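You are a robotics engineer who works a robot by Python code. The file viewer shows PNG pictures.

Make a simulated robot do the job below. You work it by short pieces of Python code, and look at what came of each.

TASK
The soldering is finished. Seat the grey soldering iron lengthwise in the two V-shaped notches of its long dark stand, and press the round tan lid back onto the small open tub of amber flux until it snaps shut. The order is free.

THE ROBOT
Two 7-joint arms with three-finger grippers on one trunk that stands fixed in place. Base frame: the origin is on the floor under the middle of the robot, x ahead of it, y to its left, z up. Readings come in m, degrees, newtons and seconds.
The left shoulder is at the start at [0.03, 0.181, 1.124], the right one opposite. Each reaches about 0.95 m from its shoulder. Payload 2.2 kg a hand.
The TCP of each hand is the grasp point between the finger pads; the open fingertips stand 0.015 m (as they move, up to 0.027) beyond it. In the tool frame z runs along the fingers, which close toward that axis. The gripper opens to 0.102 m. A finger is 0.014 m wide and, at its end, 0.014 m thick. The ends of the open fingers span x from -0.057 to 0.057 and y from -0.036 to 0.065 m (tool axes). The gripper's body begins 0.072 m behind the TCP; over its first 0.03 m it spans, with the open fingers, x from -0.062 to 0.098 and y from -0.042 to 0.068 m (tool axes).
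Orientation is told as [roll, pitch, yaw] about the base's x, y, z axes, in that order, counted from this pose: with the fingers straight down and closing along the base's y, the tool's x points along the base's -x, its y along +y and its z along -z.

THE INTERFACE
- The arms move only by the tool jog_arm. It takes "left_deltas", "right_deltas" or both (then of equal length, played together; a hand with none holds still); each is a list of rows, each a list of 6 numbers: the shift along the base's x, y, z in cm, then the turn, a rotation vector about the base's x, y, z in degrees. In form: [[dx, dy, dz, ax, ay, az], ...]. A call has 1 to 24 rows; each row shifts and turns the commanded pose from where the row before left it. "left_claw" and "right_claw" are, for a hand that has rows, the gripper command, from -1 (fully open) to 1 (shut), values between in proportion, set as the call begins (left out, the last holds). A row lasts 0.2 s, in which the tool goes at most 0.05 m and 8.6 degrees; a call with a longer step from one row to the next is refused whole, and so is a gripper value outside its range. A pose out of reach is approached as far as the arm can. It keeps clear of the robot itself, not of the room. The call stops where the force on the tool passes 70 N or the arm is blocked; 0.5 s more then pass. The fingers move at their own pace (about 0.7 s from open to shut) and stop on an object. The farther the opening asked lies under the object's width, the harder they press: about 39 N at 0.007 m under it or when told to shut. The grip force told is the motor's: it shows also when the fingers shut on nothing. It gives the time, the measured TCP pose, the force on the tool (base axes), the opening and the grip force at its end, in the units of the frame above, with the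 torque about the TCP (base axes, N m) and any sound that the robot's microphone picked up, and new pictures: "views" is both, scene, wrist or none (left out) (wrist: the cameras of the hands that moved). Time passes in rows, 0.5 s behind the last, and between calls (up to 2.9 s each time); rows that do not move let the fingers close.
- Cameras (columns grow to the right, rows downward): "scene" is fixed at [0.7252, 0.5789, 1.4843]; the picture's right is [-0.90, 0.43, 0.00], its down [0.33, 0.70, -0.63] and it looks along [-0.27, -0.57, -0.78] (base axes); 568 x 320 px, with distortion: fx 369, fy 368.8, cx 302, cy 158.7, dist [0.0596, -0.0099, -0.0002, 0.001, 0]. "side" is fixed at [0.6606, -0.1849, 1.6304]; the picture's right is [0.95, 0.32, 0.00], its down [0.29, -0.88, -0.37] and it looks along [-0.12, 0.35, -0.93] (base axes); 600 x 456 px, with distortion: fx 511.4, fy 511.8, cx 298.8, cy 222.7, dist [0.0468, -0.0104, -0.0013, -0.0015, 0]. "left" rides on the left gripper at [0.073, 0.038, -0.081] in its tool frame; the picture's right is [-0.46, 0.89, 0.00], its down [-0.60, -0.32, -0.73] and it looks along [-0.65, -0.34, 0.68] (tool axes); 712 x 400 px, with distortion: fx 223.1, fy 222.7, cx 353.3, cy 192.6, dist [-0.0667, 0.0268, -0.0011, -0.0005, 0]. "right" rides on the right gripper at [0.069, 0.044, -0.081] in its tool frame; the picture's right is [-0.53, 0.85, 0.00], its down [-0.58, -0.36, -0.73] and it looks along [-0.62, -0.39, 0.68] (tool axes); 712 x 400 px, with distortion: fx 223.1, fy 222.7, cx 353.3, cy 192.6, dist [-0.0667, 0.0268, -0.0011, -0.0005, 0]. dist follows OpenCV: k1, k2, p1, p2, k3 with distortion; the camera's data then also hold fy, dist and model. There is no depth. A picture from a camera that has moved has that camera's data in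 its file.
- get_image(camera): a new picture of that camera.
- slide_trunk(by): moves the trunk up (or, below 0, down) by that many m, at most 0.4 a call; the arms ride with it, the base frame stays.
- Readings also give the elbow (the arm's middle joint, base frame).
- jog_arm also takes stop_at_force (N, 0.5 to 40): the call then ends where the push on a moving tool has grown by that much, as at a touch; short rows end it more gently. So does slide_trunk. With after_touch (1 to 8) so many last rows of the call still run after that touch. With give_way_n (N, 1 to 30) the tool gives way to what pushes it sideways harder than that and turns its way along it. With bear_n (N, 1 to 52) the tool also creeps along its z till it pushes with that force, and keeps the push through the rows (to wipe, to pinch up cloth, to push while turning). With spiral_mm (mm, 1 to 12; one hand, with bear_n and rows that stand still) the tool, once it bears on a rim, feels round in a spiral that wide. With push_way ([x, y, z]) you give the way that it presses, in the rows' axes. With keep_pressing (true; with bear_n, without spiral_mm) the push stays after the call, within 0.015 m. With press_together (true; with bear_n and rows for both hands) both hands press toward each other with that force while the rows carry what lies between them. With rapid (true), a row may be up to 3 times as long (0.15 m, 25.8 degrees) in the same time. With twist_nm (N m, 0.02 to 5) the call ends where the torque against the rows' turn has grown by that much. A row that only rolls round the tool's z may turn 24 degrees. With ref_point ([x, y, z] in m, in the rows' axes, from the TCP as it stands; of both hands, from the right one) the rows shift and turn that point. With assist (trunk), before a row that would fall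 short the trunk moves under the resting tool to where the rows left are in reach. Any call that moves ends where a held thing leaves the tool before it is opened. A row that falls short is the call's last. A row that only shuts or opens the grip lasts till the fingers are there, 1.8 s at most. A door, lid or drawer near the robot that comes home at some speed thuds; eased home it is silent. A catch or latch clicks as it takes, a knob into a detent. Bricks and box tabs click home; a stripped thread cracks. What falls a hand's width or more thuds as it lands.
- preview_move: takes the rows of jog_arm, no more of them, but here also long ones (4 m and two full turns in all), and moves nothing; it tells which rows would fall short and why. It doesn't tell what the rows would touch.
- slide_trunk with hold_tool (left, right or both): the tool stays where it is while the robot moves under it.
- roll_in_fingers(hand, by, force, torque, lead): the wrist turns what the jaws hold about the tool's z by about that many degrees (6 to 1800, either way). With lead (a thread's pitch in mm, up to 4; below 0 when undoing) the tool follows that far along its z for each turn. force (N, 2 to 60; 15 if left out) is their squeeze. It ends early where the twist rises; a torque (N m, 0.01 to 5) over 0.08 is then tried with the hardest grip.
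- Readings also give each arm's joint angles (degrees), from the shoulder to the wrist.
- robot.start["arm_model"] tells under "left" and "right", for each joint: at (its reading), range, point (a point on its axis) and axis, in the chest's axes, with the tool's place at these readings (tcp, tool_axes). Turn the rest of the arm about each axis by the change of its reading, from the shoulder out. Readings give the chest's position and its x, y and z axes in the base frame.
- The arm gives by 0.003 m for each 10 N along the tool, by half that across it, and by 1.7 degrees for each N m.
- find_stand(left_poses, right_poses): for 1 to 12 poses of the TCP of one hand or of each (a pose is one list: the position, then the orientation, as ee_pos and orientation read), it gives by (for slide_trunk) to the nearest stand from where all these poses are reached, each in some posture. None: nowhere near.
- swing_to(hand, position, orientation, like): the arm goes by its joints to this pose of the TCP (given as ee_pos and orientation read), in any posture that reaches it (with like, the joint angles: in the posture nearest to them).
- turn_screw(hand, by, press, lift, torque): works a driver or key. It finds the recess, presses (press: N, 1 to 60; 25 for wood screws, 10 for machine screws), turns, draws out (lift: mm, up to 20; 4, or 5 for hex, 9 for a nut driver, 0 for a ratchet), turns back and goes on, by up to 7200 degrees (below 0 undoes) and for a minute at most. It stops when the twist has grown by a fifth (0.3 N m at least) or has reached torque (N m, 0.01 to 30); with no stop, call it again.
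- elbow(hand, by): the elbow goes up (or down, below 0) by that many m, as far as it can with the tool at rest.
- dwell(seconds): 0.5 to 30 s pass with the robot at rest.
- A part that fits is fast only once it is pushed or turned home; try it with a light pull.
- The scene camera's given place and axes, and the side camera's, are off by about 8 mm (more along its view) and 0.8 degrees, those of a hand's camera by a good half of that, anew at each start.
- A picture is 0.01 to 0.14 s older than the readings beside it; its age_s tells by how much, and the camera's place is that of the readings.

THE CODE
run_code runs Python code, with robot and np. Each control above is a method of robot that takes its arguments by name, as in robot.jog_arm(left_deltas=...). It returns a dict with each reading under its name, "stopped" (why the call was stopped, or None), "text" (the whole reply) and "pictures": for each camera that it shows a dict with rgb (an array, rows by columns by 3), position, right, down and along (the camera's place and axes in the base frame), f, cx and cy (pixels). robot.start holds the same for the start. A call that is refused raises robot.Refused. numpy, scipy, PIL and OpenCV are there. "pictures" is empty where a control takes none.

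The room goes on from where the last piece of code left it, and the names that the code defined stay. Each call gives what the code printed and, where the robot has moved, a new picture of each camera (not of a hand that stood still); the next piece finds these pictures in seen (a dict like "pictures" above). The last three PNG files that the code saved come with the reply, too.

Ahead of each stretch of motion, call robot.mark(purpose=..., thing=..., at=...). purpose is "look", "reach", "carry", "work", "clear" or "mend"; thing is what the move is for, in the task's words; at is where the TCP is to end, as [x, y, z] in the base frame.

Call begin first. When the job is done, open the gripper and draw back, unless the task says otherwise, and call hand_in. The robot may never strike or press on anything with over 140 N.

Request:
begin()

```text
The code runs in /workdir/runs/start0.
time: 0.0
left_ee_pos: [0.371, 0.3285, 0.9646]
left_orientation: [-0.1, 0.1, 0.1]
left_force: [-0.3, -0.6, -0.5]
left_moment: [-0.01, 0.03, 0.01]
left_grip_width: 0.1
left_grip_force: 0.0
left_joint angles: [18.4, 2.5, 15.2, 121.4, -31.3, 38.7, 5.9]
left_elbow: [0.1276, 0.3336, 1.4445]
right_ee_pos: [0.4831, -0.1046, 1.0306]
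right_orientation: [0.0, 0.1, 0.0]
right_force: [0.2, 0.2, -1.1]
right_moment: [0.0, -0.03, 0.0]
right_grip_width: 0.0995
right_grip_force: 0.1
right_joint angles: [-14.8, 10.2, 29.6, 91.7, -23.5, 56.2, 29.4]
right_elbow: [0.2057, -0.2411, 1.4272]
trunk travel left (down, up): [-0.208, 0.332]
chest position: [0.003, 0.0005, 1.1224]
chest axes: [[1.0, 0.0, -0.0025], [0.0, 1.0, -0.0007], [0.0025, 0.0007, 1.0]]
at 0 s; pictures: scene, right, left, side
```

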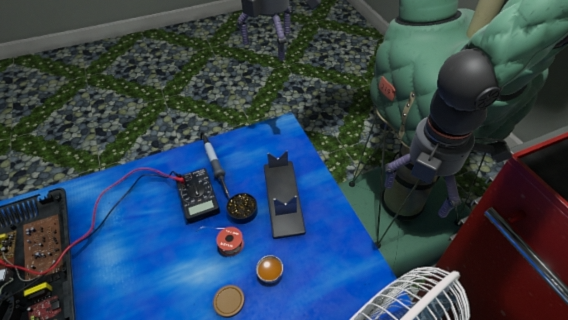

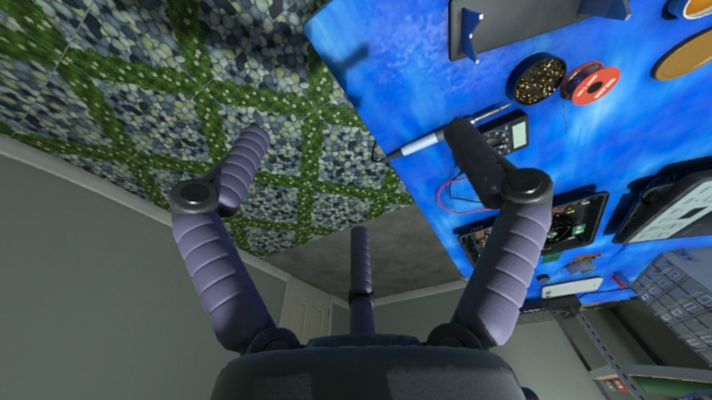

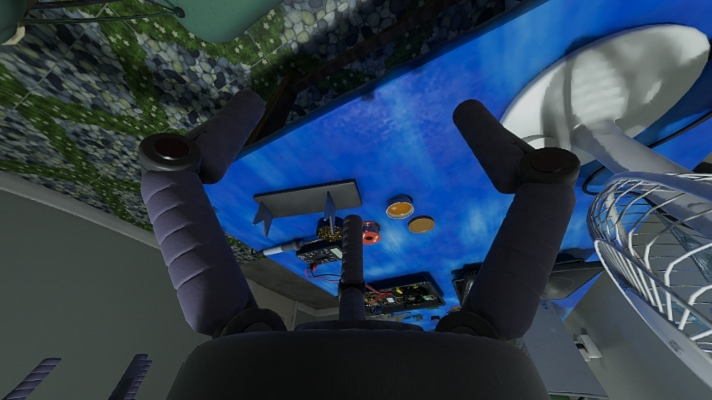

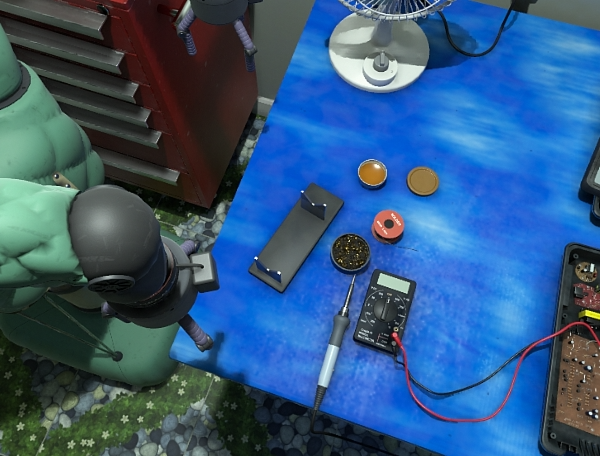

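```python
import cv2, json
from PIL import Image
S=robot.start
print(S.keys())
print(S['text'])
for k,p in S['pictures'].items():
    print(k,{a:(b if a!='rgb' else b.shape) for a,b in p.items()})
print(S['arm_model'])
def crop(p,box,s,name):
    im=Image.fromarray(p['rgb']).crop(box)
    im=im.resize((im.width*s,im.height*s),Image.BICUBIC); im.save(name)
P=S['pictures']
crop(P['side'],(230,140,460,440),4,'a.png')
crop(P['scene'],(170,110,330,320),5,'b.png')
crop(P['right'],(350,0,712,200),4,'c.png')
```

```text
dict_keys(['stopped', 'text', 'time', 'left_ee_pos', 'left_orientation', 'left_force', 'left_moment', 'left_grip_width', 'left_grip_force', 'left_joint angles', 'left_elbow', 'right_ee_pos', 'right_orientation', 'right_force', 'right_moment', 'right_grip_width', 'right_grip_force', 'right_joint angles', 'right_elbow', 'trunk travel left (down, up)', 'chest position', 'chest axes', 'pictures', 'arm_model'])
time: 0.0
left_ee_pos: [0.371, 0.3285, 0.9646]
left_orientation: [-0.1, 0.1, 0.1]
left_force: [-0.3, -0.6, -0.5]
left_moment: [-0.01, 0.03, 0.01]
left_grip_width: 0.1
left_grip_force: 0.0
left_joint angles: [18.4, 2.5, 15.2, 121.4, -31.3, 38.7, 5.9]
left_elbow: [0.1276, 0.3336, 1.4445]
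right_ee_pos: [0.4831, -0.1046, 1.0306]
right_orientation: [0.0, 0.1, 0.0]
right_force: [0.2, 0.2, -1.1]
right_moment: [0.0, -0.03, 0.0]
right_grip_width: 0.0995
right_grip_force: 0.1
right_joint angles: [-14.8, 10.2, 29.6, 91.7, -23.5, 56.2, 29.4]
right_elbow: [0.2057, -0.2411, 1.4272]
trunk travel left (down, up): [-0.208, 0.332]
chest position: [0.003, 0.0005, 1.1224]
chest axes: [[1.0, 0.0, -0.0025], [0.0, 1.0, -0.0007], [0.0025, 0.0007, 1.0]]
scene {'position': array([0.7252, 0.5789, 1.4843]), 'right': array([-0.9033,  0.429 ,  0.    ]), 'down': array([ 0.3331,  0.7014, -0.6302]), 'along': array([-0.2703, -0.5692, -0.7765]), 'f': 369.0, 'cx': 302.0, 'cy': 158.7, 'fy': 368.8, 'dist': array([ 0.0596, -0.0099, -0.0002,  0.001 ,  0.    ]), 'model': 'radial', 'age_s': 0.121, 'rgb': (320, 568, 3)}
right {'position': array([ 0.4142, -0.0596,  1.1131]), 'right': array([ 0.5344,  0.8452, -0.0009]), 'down': array([ 0.577 , -0.3642,  0.731 ]), 'along': array([ 0.6175, -0.3912, -0.6823]), 'f': 223.1, 'cx': 353.3, 'cy': 192.6, 'fy': 222.7, 'dist': array([-0.0667,  0.0268, -0.0011, -0.0005,  0.    ]), 'model': 'radial', 'age_s': 0.017, 'rgb': (400, 712, 3)}
left {'position': array([0.2984, 0.3667, 1.0464]), 'right': array([ 0.465 ,  0.8853, -0.0009]), 'down': array([ 0.6042, -0.3166,  0.7312]), 'along': array([ 0.6471, -0.3406, -0.6821]), 'f': 223.1, 'cx': 353.3, 'cy': 192.6, 'fy': 222.7, 'dist': array([-0.0667,  0.0268, -0.0011, -0.0005,  0.    ]), 'model': 'radial', 'age_s': 0.017, 'rgb': (400, 712, 3)}
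side {'position': array([ 0.6606, -0.1849,  1.6304]), 'right': array([0.9488, 0.3158, 0.    ]), 'down': array([ 0.2934, -0.8816, -0.3698]), 'along': array([-0.1168,  0.3509, -0.9291]), 'f': 511.4, 'cx': 298.8, 'cy': 222.7, 'fy': 511.8, 'dist': array([ 0.0468, -0.0104, -0.0013, -0.0015,  0.    ]), 'model': 'radial', 'age_s': 0.066, 'rgb': (456, 600, 3)}
{'left': {'at': [18.39, 2.47, 15.17, 121.36, -31.34, 38.66, 5.93], 'range': [[-129.0, 129.0], [-84.0, 118.0], [-26.0, 95.0], [2.0, 147.0], [-164.0, 164.0], [-115.0, 115.0], [-172.0, 172.0]], 'point': [[0.0276, 0.1231, -0.1559], [0.0272, 0.1805, 0.0015], [0.0344, 0.2469, 0.1764], [0.1223, 0.3316, 0.3234], [0.2185, 0.3415, 0.2577], [0.3653, 0.3265, 0.0747], [0.3656, 0.3266, 0.0047]], 'axis': [[-0.0023, 0.3423, 0.9396], [-0.3147, 0.8916, -0.3256], [-0.3147, 0.8916, -0.3256], [-0.3147, 0.8916, -0.3256], [-0.6244, 0.0639, 0.7785], [0.1031, 0.9947, 0.0011], [-0.0039, -0.0007, 1.0]], 'slides': [False, False, False, False, False, False, False], 'tcp': [0.3662, 0.3267, -0.1538], 'tool_axes': [[-1.0, -0.0002, -0.0039], [-0.0002, 1.0, 0.0007], [0.0039, 0.0007, -1.0]]}, 'right': {'at': [-14.84, 10.22, 29.56, 91.65, -23.54, 56.16, 29.36], 'range': [[-129.0, 129.0], [-84.0, 118.0], [-26.0, 95.0], [2.0, 147.0], [-164.0, 164.0], [-115.0, 115.0], [-172.0, 172.0]], 'point': [[0.0276, -0.1245, -0.156], [0.0272, -0.182, 0.0013], [0.0589, -0.2373, 0.1773], [0.2026, -0.2425, 0.303], [0.3072, -0.2012, 0.2708], [0.4778, -0.1054, 0.1407], [0.4781, -0.1053, 0.0707]], 'axis': [[0.0023, 0.3435, -0.9391], [-0.257, 0.9078, 0.3314], [-0.257, 0.9078, 0.3314], [-0.257, 0.9078, 0.3314], [0.7261, 0.4077, -0.5537], [-0.4903, 0.8715, -0.0012], [0.004, 0.0008, -1.0]], 'slides': [False, False, False, False, False, False, False], 'tcp': [0.4787, -0.1052, -0.0878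], 'tool_axes': [[-1.0, -0.0001, -0.004], [-0.0001, 1.0, 0.0008], [0.004, 0.0008, -1.0]]}}
at 0 s; pictures: a.png, b.png, c.png
```

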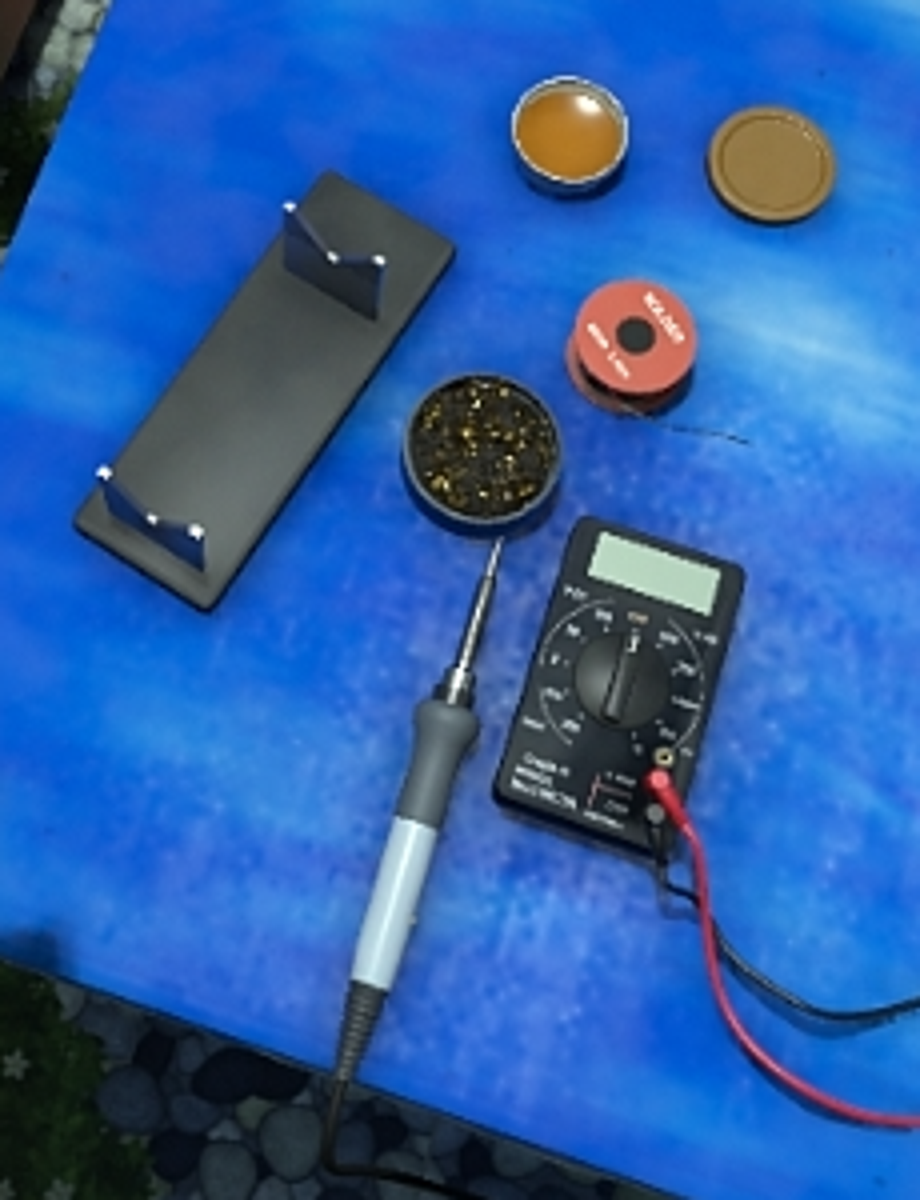

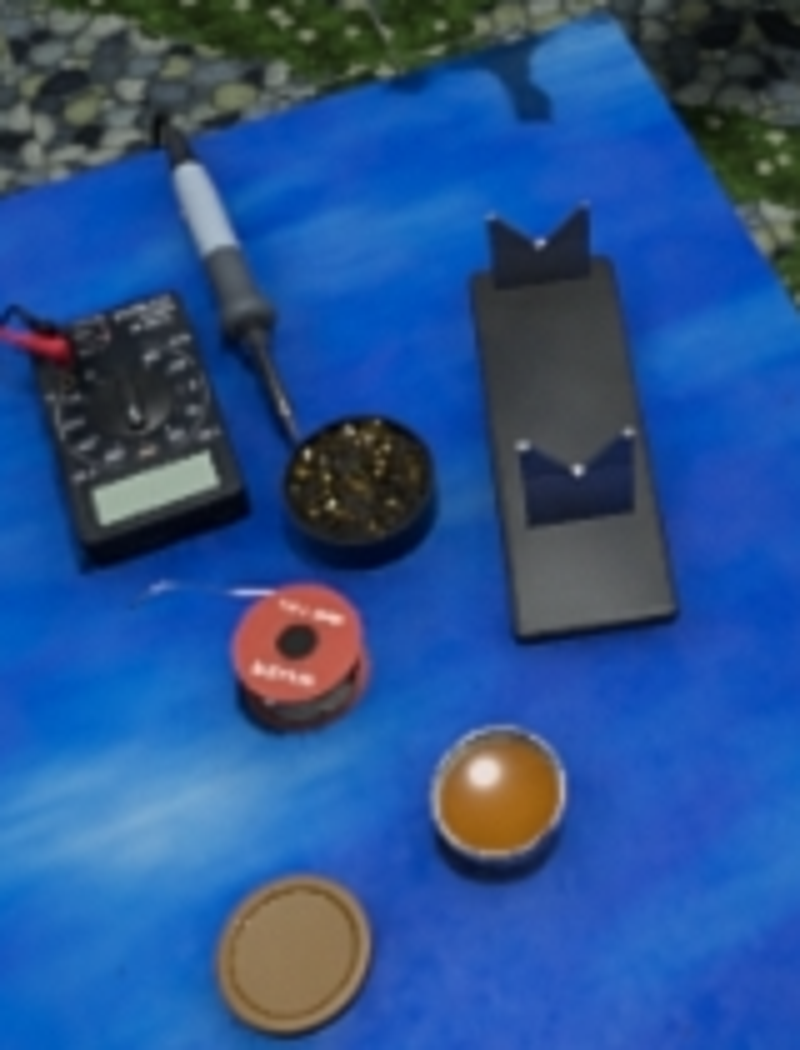

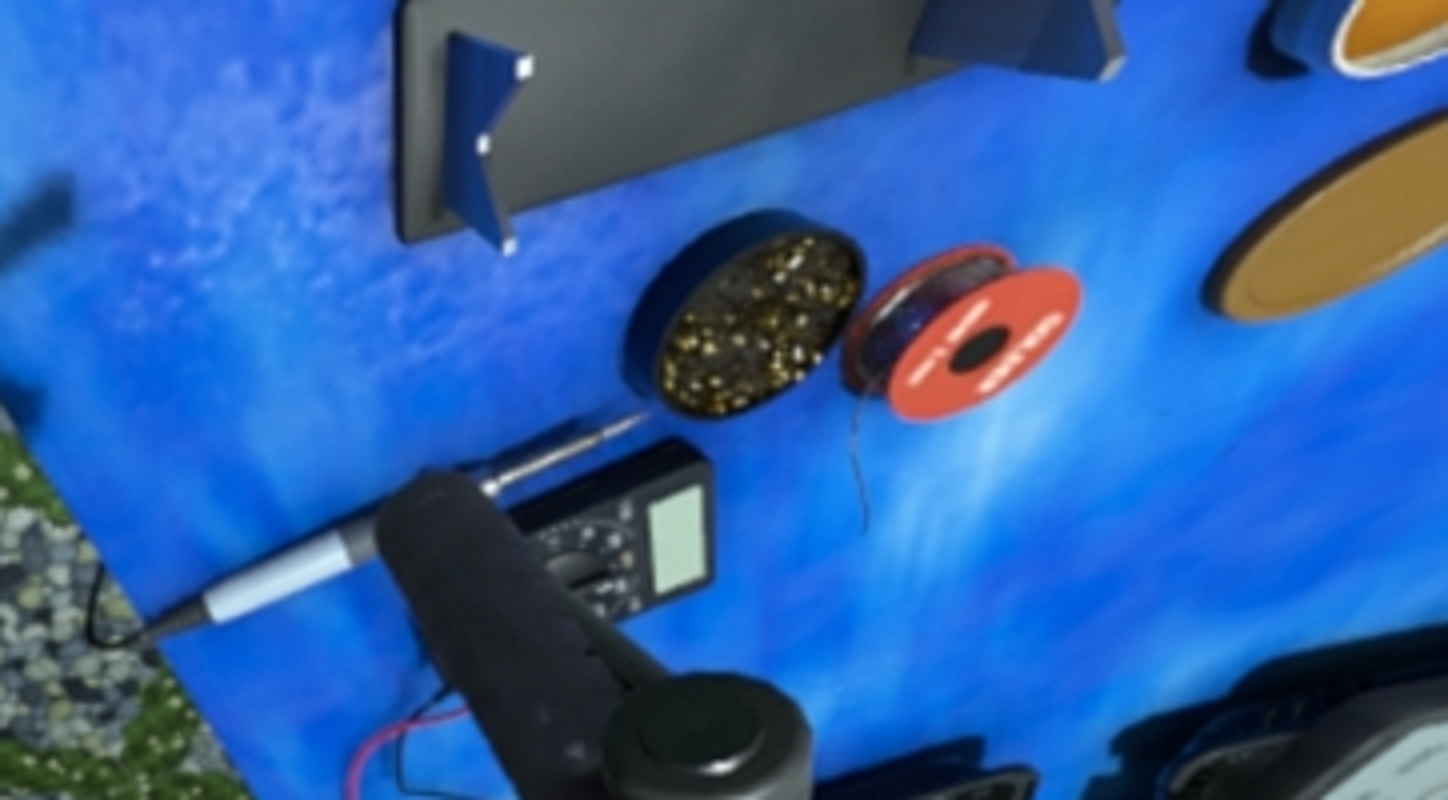

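```python
from scipy.spatial.transform import Rotation as Rot
from scipy.optimize import least_squares
np.set_printoptions(precision=4,suppress=True)
def avg(cam,n=6):
    ims=[]
    for i in range(n):
        r=robot.get_image(camera=cam); p=r['pictures'][cam]; ims.append(p['rgb'].astype(float))
    p=dict(p); p['rgb']=np.clip(np.mean(ims,0),0,255).astype(np.uint8); return p
def K(p): return np.array([[p['f'],0,p['cx']],[0,p['fy'],p['cy']],[0,0,1]])
def Rm(p):
    R=np.array([p['right'],p['down'],p['along']]).T
    u,s,vt=np.linalg.svd(R); return u@vt
def ray(p,uv):
    x=cv2.undistortPointsIter(np.array([[uv]],float),K(p),np.array(p['dist']),None,None,(3,100,1e-9))[0,0]
    d=Rm(p)@np.array([x[0],x[1],1]); return np.array(p['position']),d/np.linalg.norm(d)
def proj(p,X):
    X=np.atleast_2d(X); c=(X-p['position'])@Rm(p)
    uv,_=cv2.projectPoints(c,np.zeros(3),np.zeros(3),K(p),np.array(p['dist'])); return uv[:,0]
def onz(p,uv,z):
    o,d=ray(p,uv); return o+d*(z-o[2])/d[2]
def tri(obs):
    A=np.zeros((3,3));b=np.zeros(3)
    for p,uv in obs:
        o,d=ray(p,uv);M=np.eye(3)-np.outer(d,d);A+=M;b+=M@o
    X=np.linalg.solve(A,b)
    return X,[ (proj(p,X)[0]-uv).round(1) for p,uv in obs]
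def zoom(p,box,s,name,gamma=1.0,pts=None,grid=10):
    x0,y0,x1,y1=box
    a=(255*(p['rgb'][y0:y1,x0:x1]/255.)**gamma).astype(np.uint8)
    im=cv2.resize(a,None,fx=s,fy=s,interpolation=cv2.INTER_CUBIC)
    if grid:
        for x in range((x0//grid+1)*grid,x1,grid):
            X=int((x-x0+.5)*s); cv2.line(im,(X,0),(X,8),(255,255,0),1); cv2.putText(im,str(x),(X-12,20),0,0.35,(255,255,0),1)
        for y in range((y0//grid+1)*grid,y1,grid):
            Y=int((y-y0+.5)*s); cv2.line(im,(0,Y),(8,Y),(255,255,0),1); cv2.putText(im,str(y),(10,Y+4),0,0.35,(255,255,0),1)
    if pts is not None:
        for u,v in pts:
            cv2.circle(im,(int((u-x0+.5)*s),int((v-y0+.5)*s)),2,(0,255,0),-1)
    Image.fromarray(im).save(name)
P0={c:avg(c) for c in ['scene','side','left','right']}
zoom(P0['left'],(240,170,450,290),7,'a.png',0.7)
zoom(P0['side'],(240,150,450,300),7,'b.png',0.8)
zoom(P0['scene'],(190,120,320,320),7,'c.png',0.7)
```

```text
at 0 s; pictures: a.png, b.png, c.png
```

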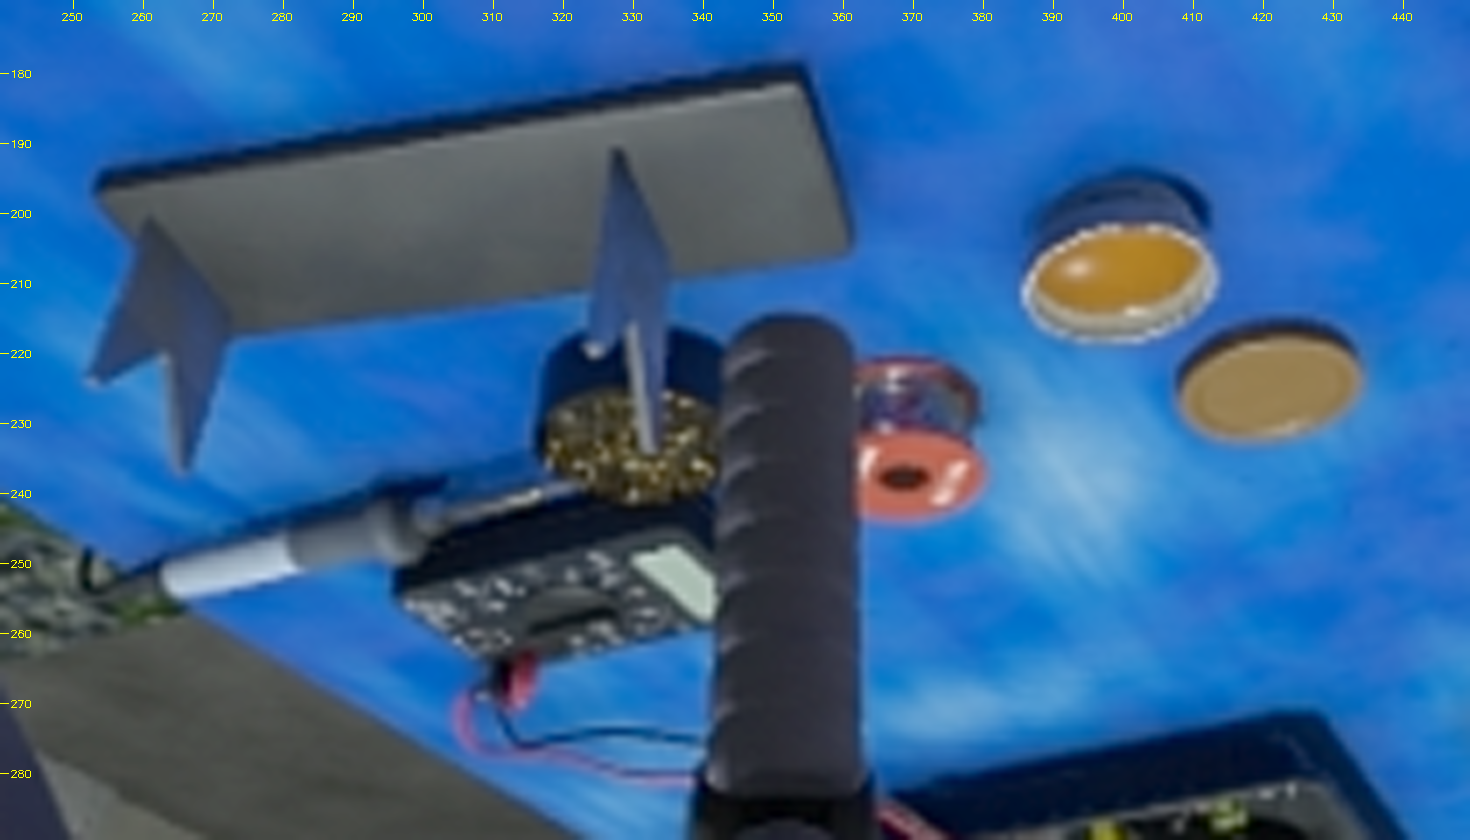

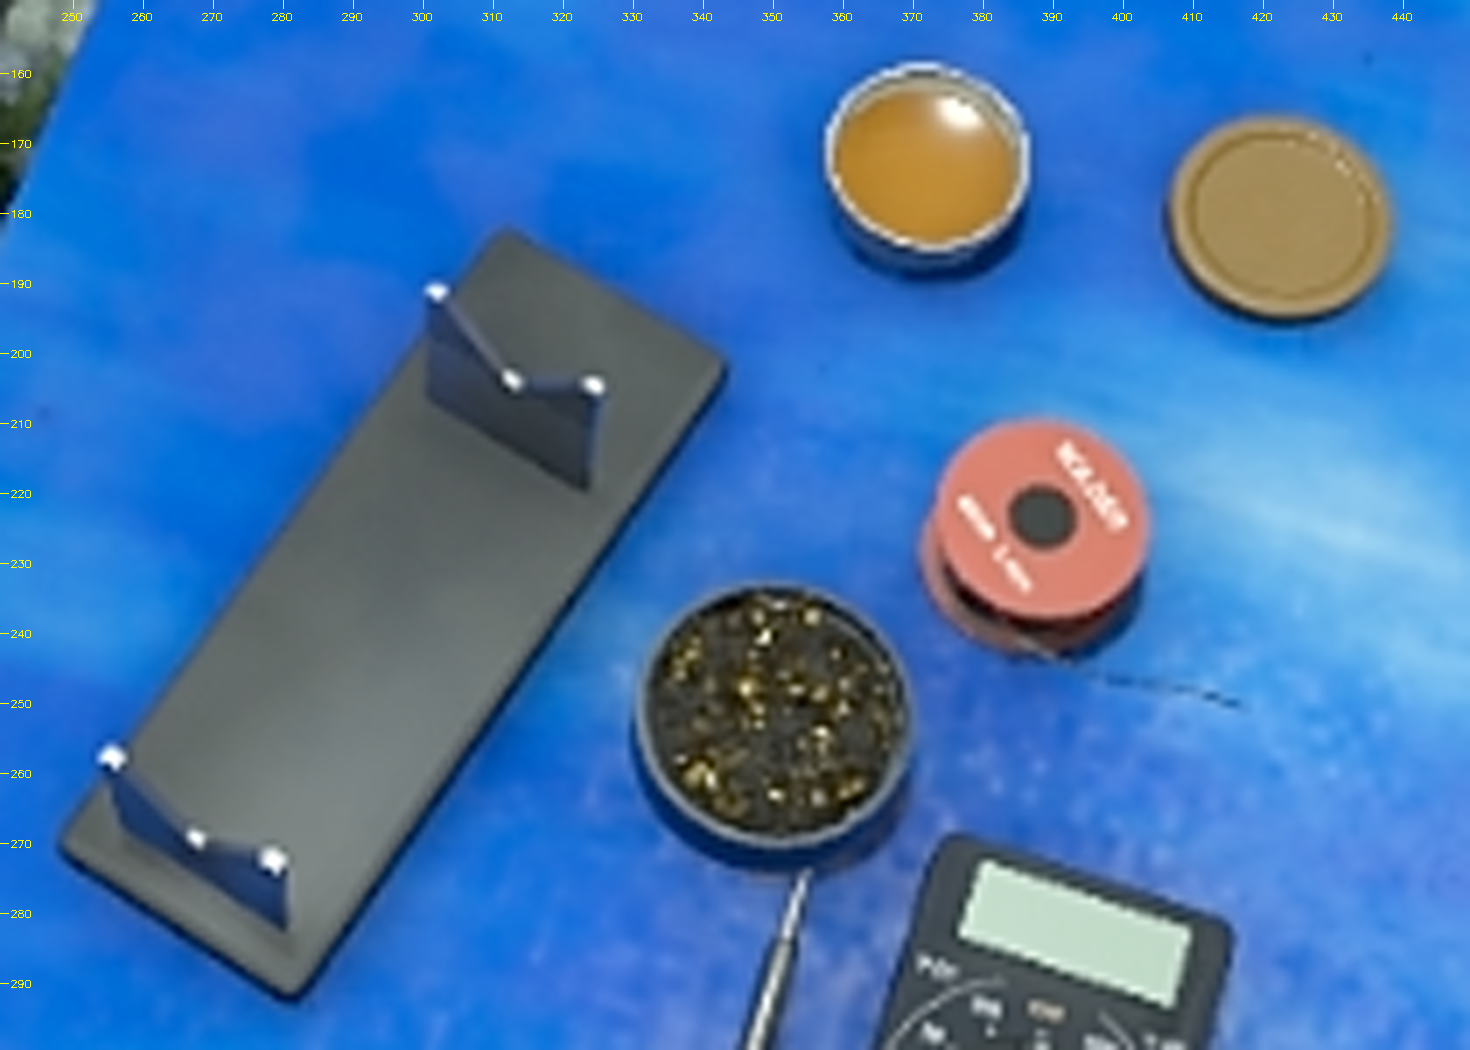

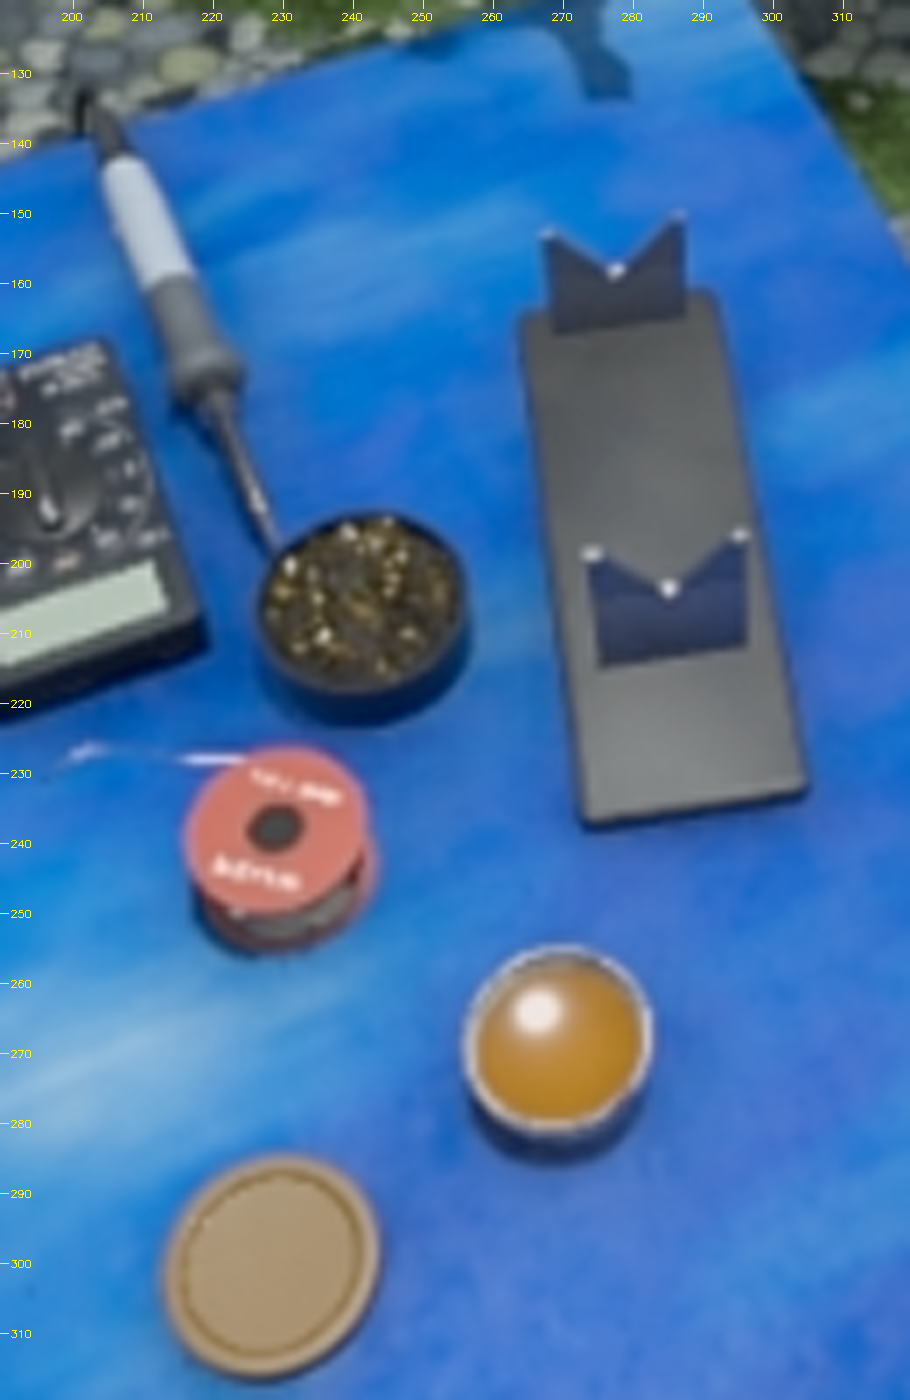

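```python
zoom(P0['right'],(360,0,560,180),7,'a.png',0.7)
zoom(P0['right'],(512,0,712,160),7,'b.png',0.7)
zoom(P0['side'],(280,260,430,456),7,'c.png',0.6)
```

```text
at 0 s; pictures: a.png, b.png, c.png
```

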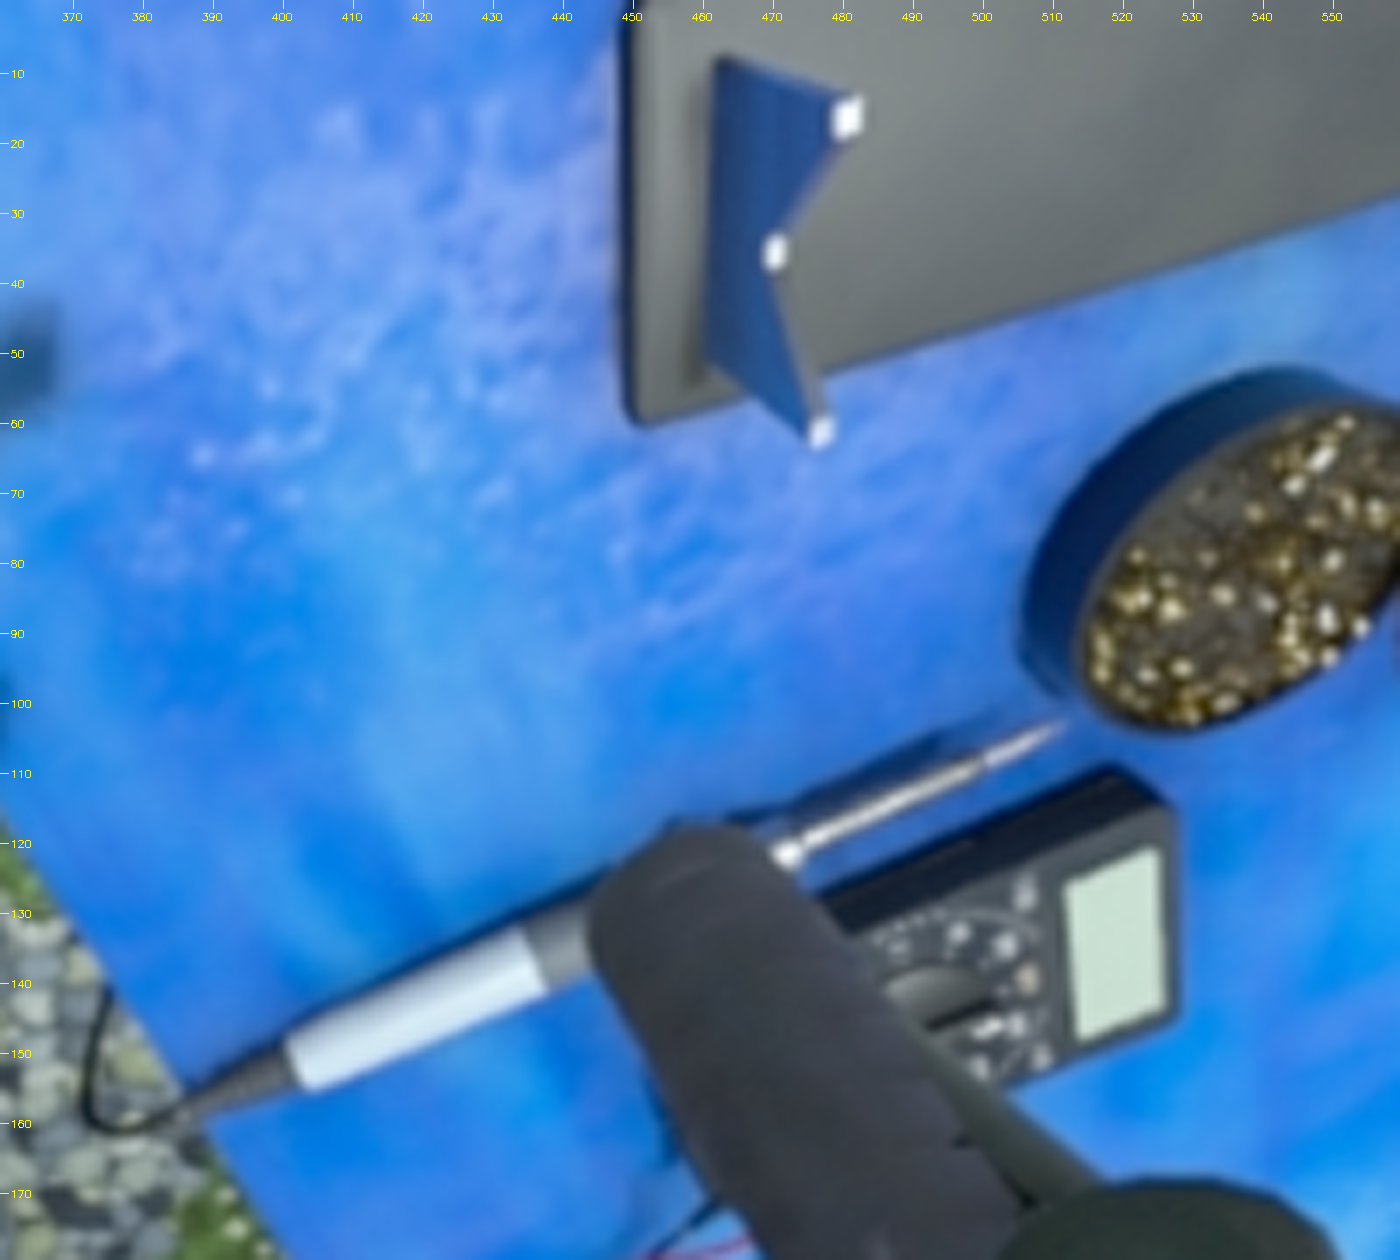

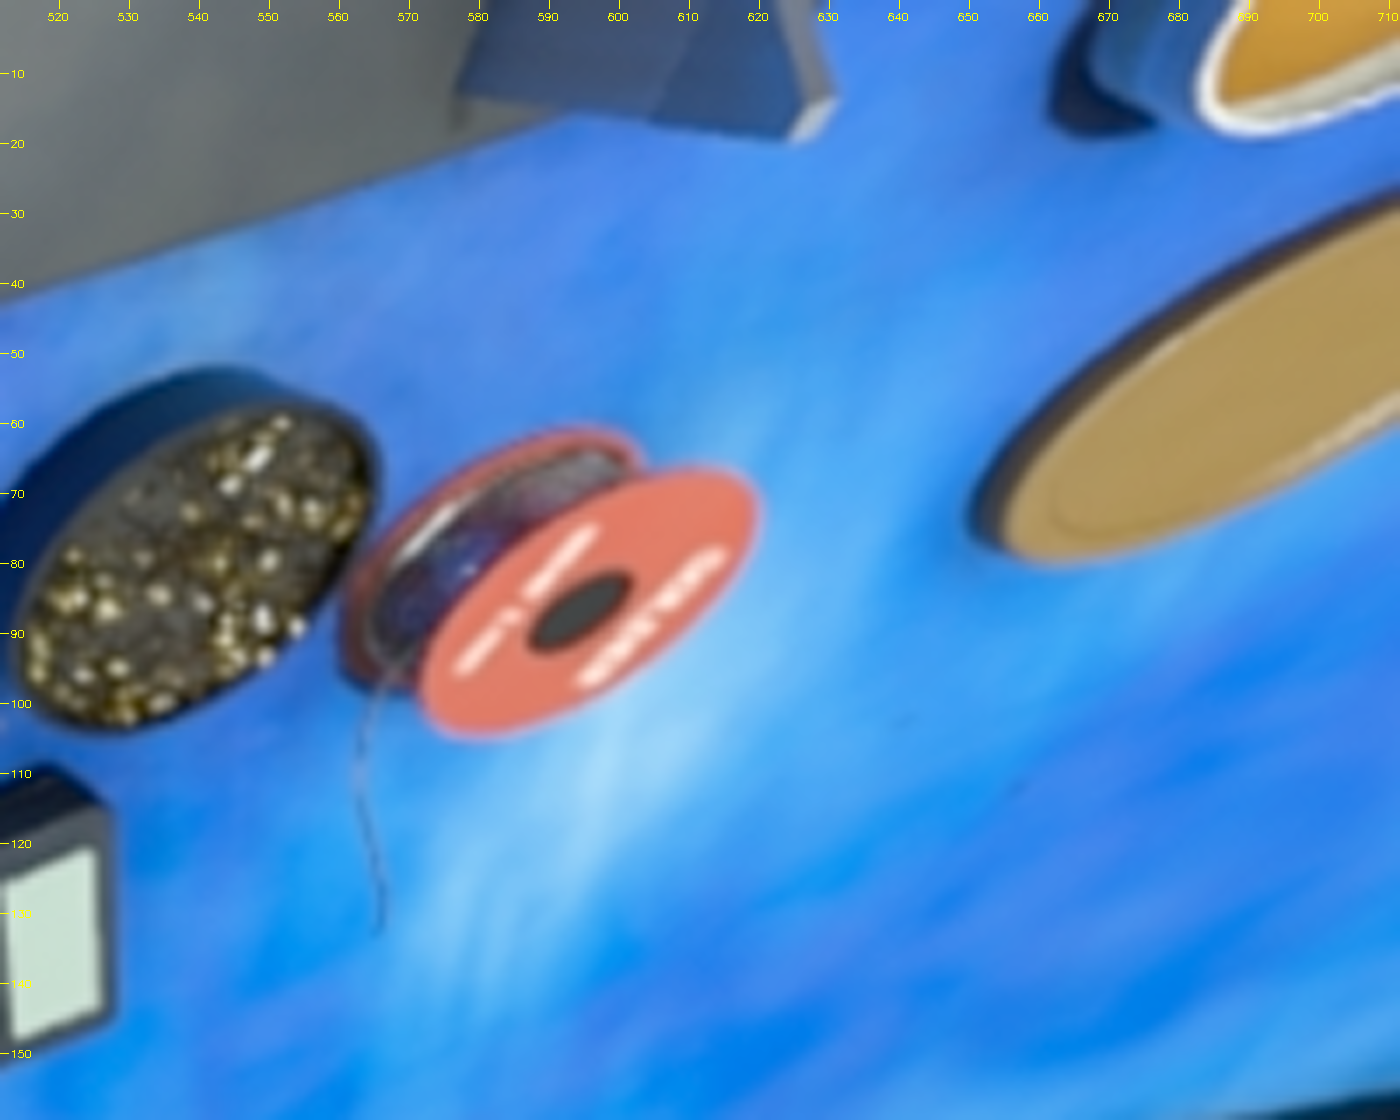

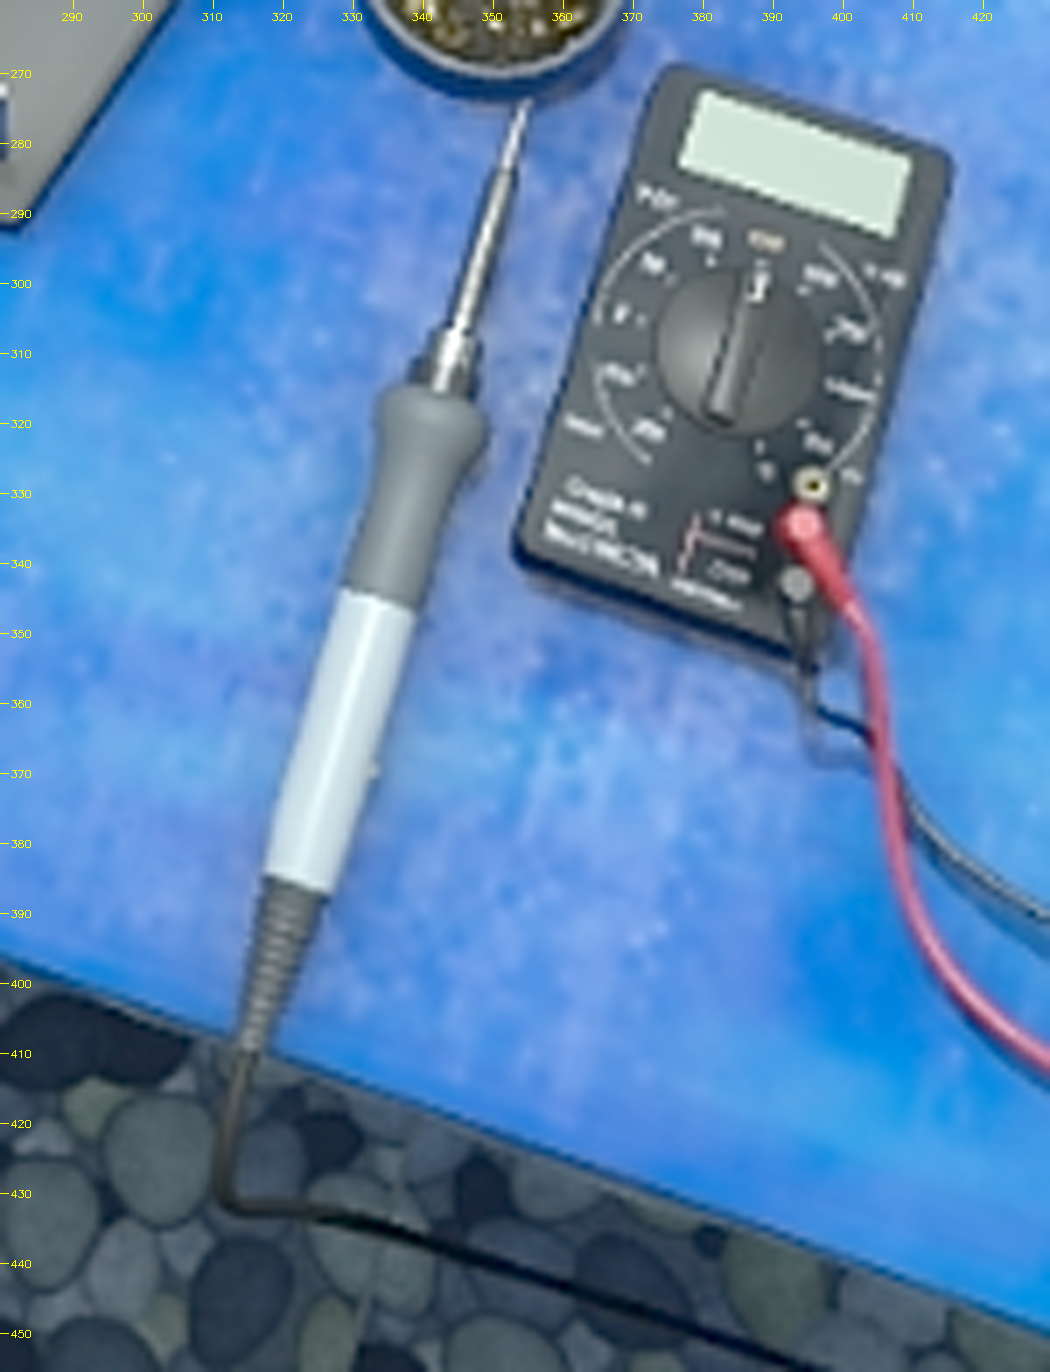

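```python
def px(o,X,Y,s=7): return np.array([o[0]+X/s-.5,o[1]+Y/s-.5])
OBS=[]
PIC={'scene':P0['scene'],'side':P0['side'],'left0':P0['left'],'right0':P0['right']}
CAM={'scene':'scene','side':'side','left0':'left','right0':'right'}
def add(pic,o,d,s=7,sig=0.4):
    for k,v in d.items(): OBS.append((pic,k,px(o,*v,s),sig))
add('side',(240,150),dict(Fm=(436,291),Fv=(512,380),Fp=(593,385),Bm=(112,757),Bv=(196,838),Bp=(273,860),hub=(1043,517),tub=(927.5,157),lid=(1281,214),dmp=(981,860),dpp=(1191,928),dpm=(1173,1008),dmm=(958,936)))
add('scene',(190,120),dict(Bp=(547,234),Bv=(616,270),Bm=(679,215),Fp=(592,553),Fv=(669,588),Fm=(740,535),hub=(275,828),tub=(558,1039),lid=(272,1264),dmm=(155,562),dmp=(168,609)))
add('left0',(240,170),dict(Bm=(93,380),Bv=(165,355),Bp=(183,470),Fm=(595,349),Fv=(632,325),Fp=(650,447),hub=(903,477),tub=(1121,284),lid=(1270,387)),sig=0.6)
add('right0',(360,0),dict(Bm=(847,117),Bv=(775,252),Bp=(820,431),dmm=(1063,881),dmp=(1158,847),dpp=(1167,1010),dpm=(1077,1042)))
add('right0',(512,0),dict(Fp=(815,120),hub=(580,612)))
add('side',(280,260),dict(tip=(526,100),wf=(378,603),wr=(297,888),end=(250,1052)),sig=1)
add('right0',(360,0),dict(tip=(1068,722),wf=(535,958),wr=(300,1068),end=(185,1107)),sig=1)
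add('scene',(190,120),dict(wf=(170,285),wr=(118,167)),sig=1)
add('left0',(240,170),dict(wf=(294,552),wr=(168,582)),sig=1)
cams=['scene','side','left','right']
def corr(p,c):
    q=dict(p);R=Rm(p);q['position']=np.array(p['position'])+R@c[:3];R=R@Rot.from_rotvec(c[3:]).as_matrix()
    q['right'],q['down'],q['along']=R.T;return q
def BA(extra=None):
    names=sorted({o[1] for o in OBS})
    X0=np.array([tri([(PIC[o[0]],o[2]) for o in OBS if o[1]==n])[0] if sum(o[1]==n for o in OBS)>1 else KNOWN[n][0] for n in names])
    def res(x):
        C=x[:24].reshape(4,6);X=dict(zip(names,x[24:].reshape(-1,3)))
        r=[]
        for k in PIC:
            oo=[o for o in OBS if o[0]==k]
            if not oo: continue
            q=corr(PIC[k],C[cams.index(CAM[k])])
            r+=list(((proj(q,np.array([X[o[1]] for o in oo]))-np.array([o[2] for o in oo]))/np.array([o[3] for o in oo])[:,None]).ravel())
        for i in range(4):
            f=1 if i<2 else .55
            r+=list(C[i]/(f*np.array([.005,.005,.008,.008,.008,.008])))
        for n,(v,s) in KNOWN.items():
            if n in X: r+=list((X[n]-v)/s)
        if extra: r+=list(extra(X))
        return np.array(r)
    s=least_squares(res,np.r_[np.zeros(24),X0.ravel()],x_scale=.01)
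    C=dict(zip(cams,s.x[:24].reshape(4,6)));X=dict(zip(names,s.x[24:].reshape(-1,3)))
    sd=np.sqrt(np.diag(np.linalg.inv(s.jac.T@s.jac)))[24:].reshape(-1,3)
    print('cost',2*s.cost,'n',len(s.fun)-len(s.x))
    for c in cams: print(c,C[c][:3]*1000,np.degrees(C[c][3:]))
    for i,n in enumerate(names):
        print(n,X[n],(sd[i]*1000).round(1),[(o[0],(proj(corr(PIC[o[0]],C[CAM[o[0]]]),X[n])[0]-o[2]).round(1).tolist()) for o in OBS if o[1]==n])
    return C,X
KNOWN={}
lev=lambda X:[(X['Fm'][2]-X['Fp'][2])/.0002,(X['Bm'][2]-X['Bp'][2])/.0002,(X['dmm'][2]-X['dpm'][2])/.0002,(X['dmp'][2]-X['dpp'][2])/.0002]
C,X=BA(lev)
```

```text
cost 27.8224659357596 n 61
scene [  1.1417  -0.6203 -15.6849] [ 0.169  -0.346  -0.5595]
side [2.4072 2.5659 2.4725] [-0.13    0.2843  0.2621]
left [-0.8157  2.9793  4.8616] [-0.17  -0.118 -0.12 ]
right [-0.609  -4.0686 -4.0932] [0.1859 0.0202 0.0243]
Bm [0.5163 0.04   0.8108] [2.6 2.3 3.5] [('side', [0.0, -0.0]), ('scene', [-0.0, 0.2]), ('left0', [0.2, 0.1]), ('right0', [-0.1, -0.1])]
Bp [0.5611 0.0278 0.8108] [2.7 2.4 3.5] [('side', [0.0, 0.0]), ('scene', [-0.1, -0.1]), ('left0', [-0.2, 0.3]), ('right0', [0.1, -0.1])]
Bv [0.5387 0.0336 0.786 ] [2.7 2.4 3.7] [('side', [0.2, 0.1]), ('scene', [-0.0, -0.1]), ('left0', [-0.2, 0.0]), ('right0', [0.0, -0.1])]
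Fm [0.5535 0.1759 0.8212] [2.7 2.3 3.3] [('side', [0.0, -0.0]), ('scene', [0.0, -0.2]), ('left0', [0.3, -0.0])]
Fp [0.5979 0.1639 0.8212] [2.8 2.3 3.3] [('side', [0.0, -0.1]), ('scene', [0.2, 0.1]), ('left0', [0.1, 0.3]), ('right0', [-0.1, -0.0])]
Fv [0.576  0.1697 0.7961] [2.8 2.3 3.6] [('side', [0.1, -0.1]), ('scene', [-0.1, -0.2]), ('left0', [0.0, -0.3])]
dmm [0.7217 0.0726 0.7688] [3.4 2.5 3.8] [('side', [-0.4, 0.1]), ('scene', [-0.3, 0.0]), ('right0', [0.2, 0.1])]
dmp [0.7224 0.0931 0.7704] [3.4 2.4 3.7] [('side', [-0.2, -0.1]), ('scene', [-0.1, -0.1]), ('right0', [0.1, 0.2])]
dpm [0.7771 0.0714 0.7688] [3.7 2.5 3.8] [('side', [0.1, 0.3]), ('right0', [0.1, -0.3])]
dpp [0.7764 0.0923 0.7704] [3.7 2.5 3.7] [('side', [0.2, 0.0]), ('right0', [-0.2, -0.3])]
end [ 0.6838 -0.1529  0.7481] [3.7 3.4 5.5] [('side', [0.3, -0.3]), ('right0', [-0.5, 0.0])]
hub [0.7142 0.1854 0.7722] [3.3 2.4 3.7] [('side', [-0.2, 0.0]), ('scene', [0.2, 0.2]), ('left0', [-0.2, -0.2]), ('right0', [0.1, 0.3])]
lid [0.7551 0.3014 0.7497] [3.6 2.6 4. ] [('side', [-0.0, -0.0]), ('scene', [0.0, 0.1]), ('left0', [-0.4, 0.2])]
tip [0.6824 0.0801 0.7609] [3.6 2.8 5.2] [('side', [0.0, -0.1]), ('right0', [-0.1, 0.0])]
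tub [0.6595 0.2804 0.7646] [3.1 2.5 3.9] [('side', [0.1, -0.1]), ('scene', [0.0, -0.0]), ('left0', [-0.2, -0.1])]
wf [ 0.682  -0.0493  0.7579] [3.4 2.9 4.3] [('side', [-0.3, -0.1]), ('right0', [-0.3, 0.4]), ('scene', [0.3, 0.0]), ('left0', [0.6, -0.0])]
wr [ 0.6832 -0.1167  0.7553] [3.5 3.2 4.5] [('side', [0.0, 0.1]), ('right0', [-0.2, -0.1]), ('scene', [0.3, -0.1]), ('left0', [0.5, 0.3])]
at 0 s; pictures: none, as the robot has not moved
```

```python
Q={k:corr(PIC[k],C[CAM[k]]) for k in PIC}
for pitch in [0,-2,-4,-6,-8,-12]:
    r=robot.find_stand(left_poses=[[0.755,0.301,0.769,0,pitch,0],[0.755,0.301,0.80,0,pitch,0],[0.66,0.28,0.785,0,pitch,0]])
    print(pitch,r['text'])
for yaw in [90,-90]:
    r=robot.find_stand(right_poses=[[0.682,-0.06,0.77,0,0,yaw],[0.55,0.075,0.82,0,0,yaw-15]])
    print(yaw,r['text'])
    r=robot.preview_move(right_deltas=[[20,4.5,-16,0,0,yaw],[0,0,-10,0,0,0],[0,0,10,0,0,0],[-13.2,13.5,0,0,0,-15],[0,0,-5,0,0,0]])
    print(r['text'])
print('fan base',onz(Q['side'],(378,50),0.75),onz(Q['side'],(378,91),0.75))
print('table',[onz(Q['side'],u,0.742) for u in [(170,356),(315,3),(450,455)]])
print('meter',[onz(Q['side'],u,0.768) for u in [(353,338),(374,269),(416,281)]])
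zoom(P0['scene'],(330,200,568,320),5,'a.png',0.7,grid=20)
zoom(P0['left'],(440,0,712,400),3,'b.png',0.7,grid=20)
zoom(P0['right'],(150,100,570,400),3,'c.png',0.6,grid=20)
```

```text
0 by: None
-2 by: None
-4 by: None
-6 by: None
-8 by: None
-12 by: -0.1
90 by: -0.1
every row is in reach
-90 by: -0.1
every row is in reach
fan base [0.596  0.5698 0.75  ] [0.6226 0.4704 0.75  ]
table [array([ 0.4267, -0.1477,  0.742 ]), array([0.4295, 0.6567, 0.742 ]), array([ 0.9037, -0.15  ,  0.742 ])]
meter [array([ 0.7094, -0.029 ,  0.768 ]), array([0.712 , 0.0965, 0.768 ]), array([0.7864, 0.0983, 0.768 ])]
at 0 s; pictures: scene, side, a.png, b.png, c.png
```

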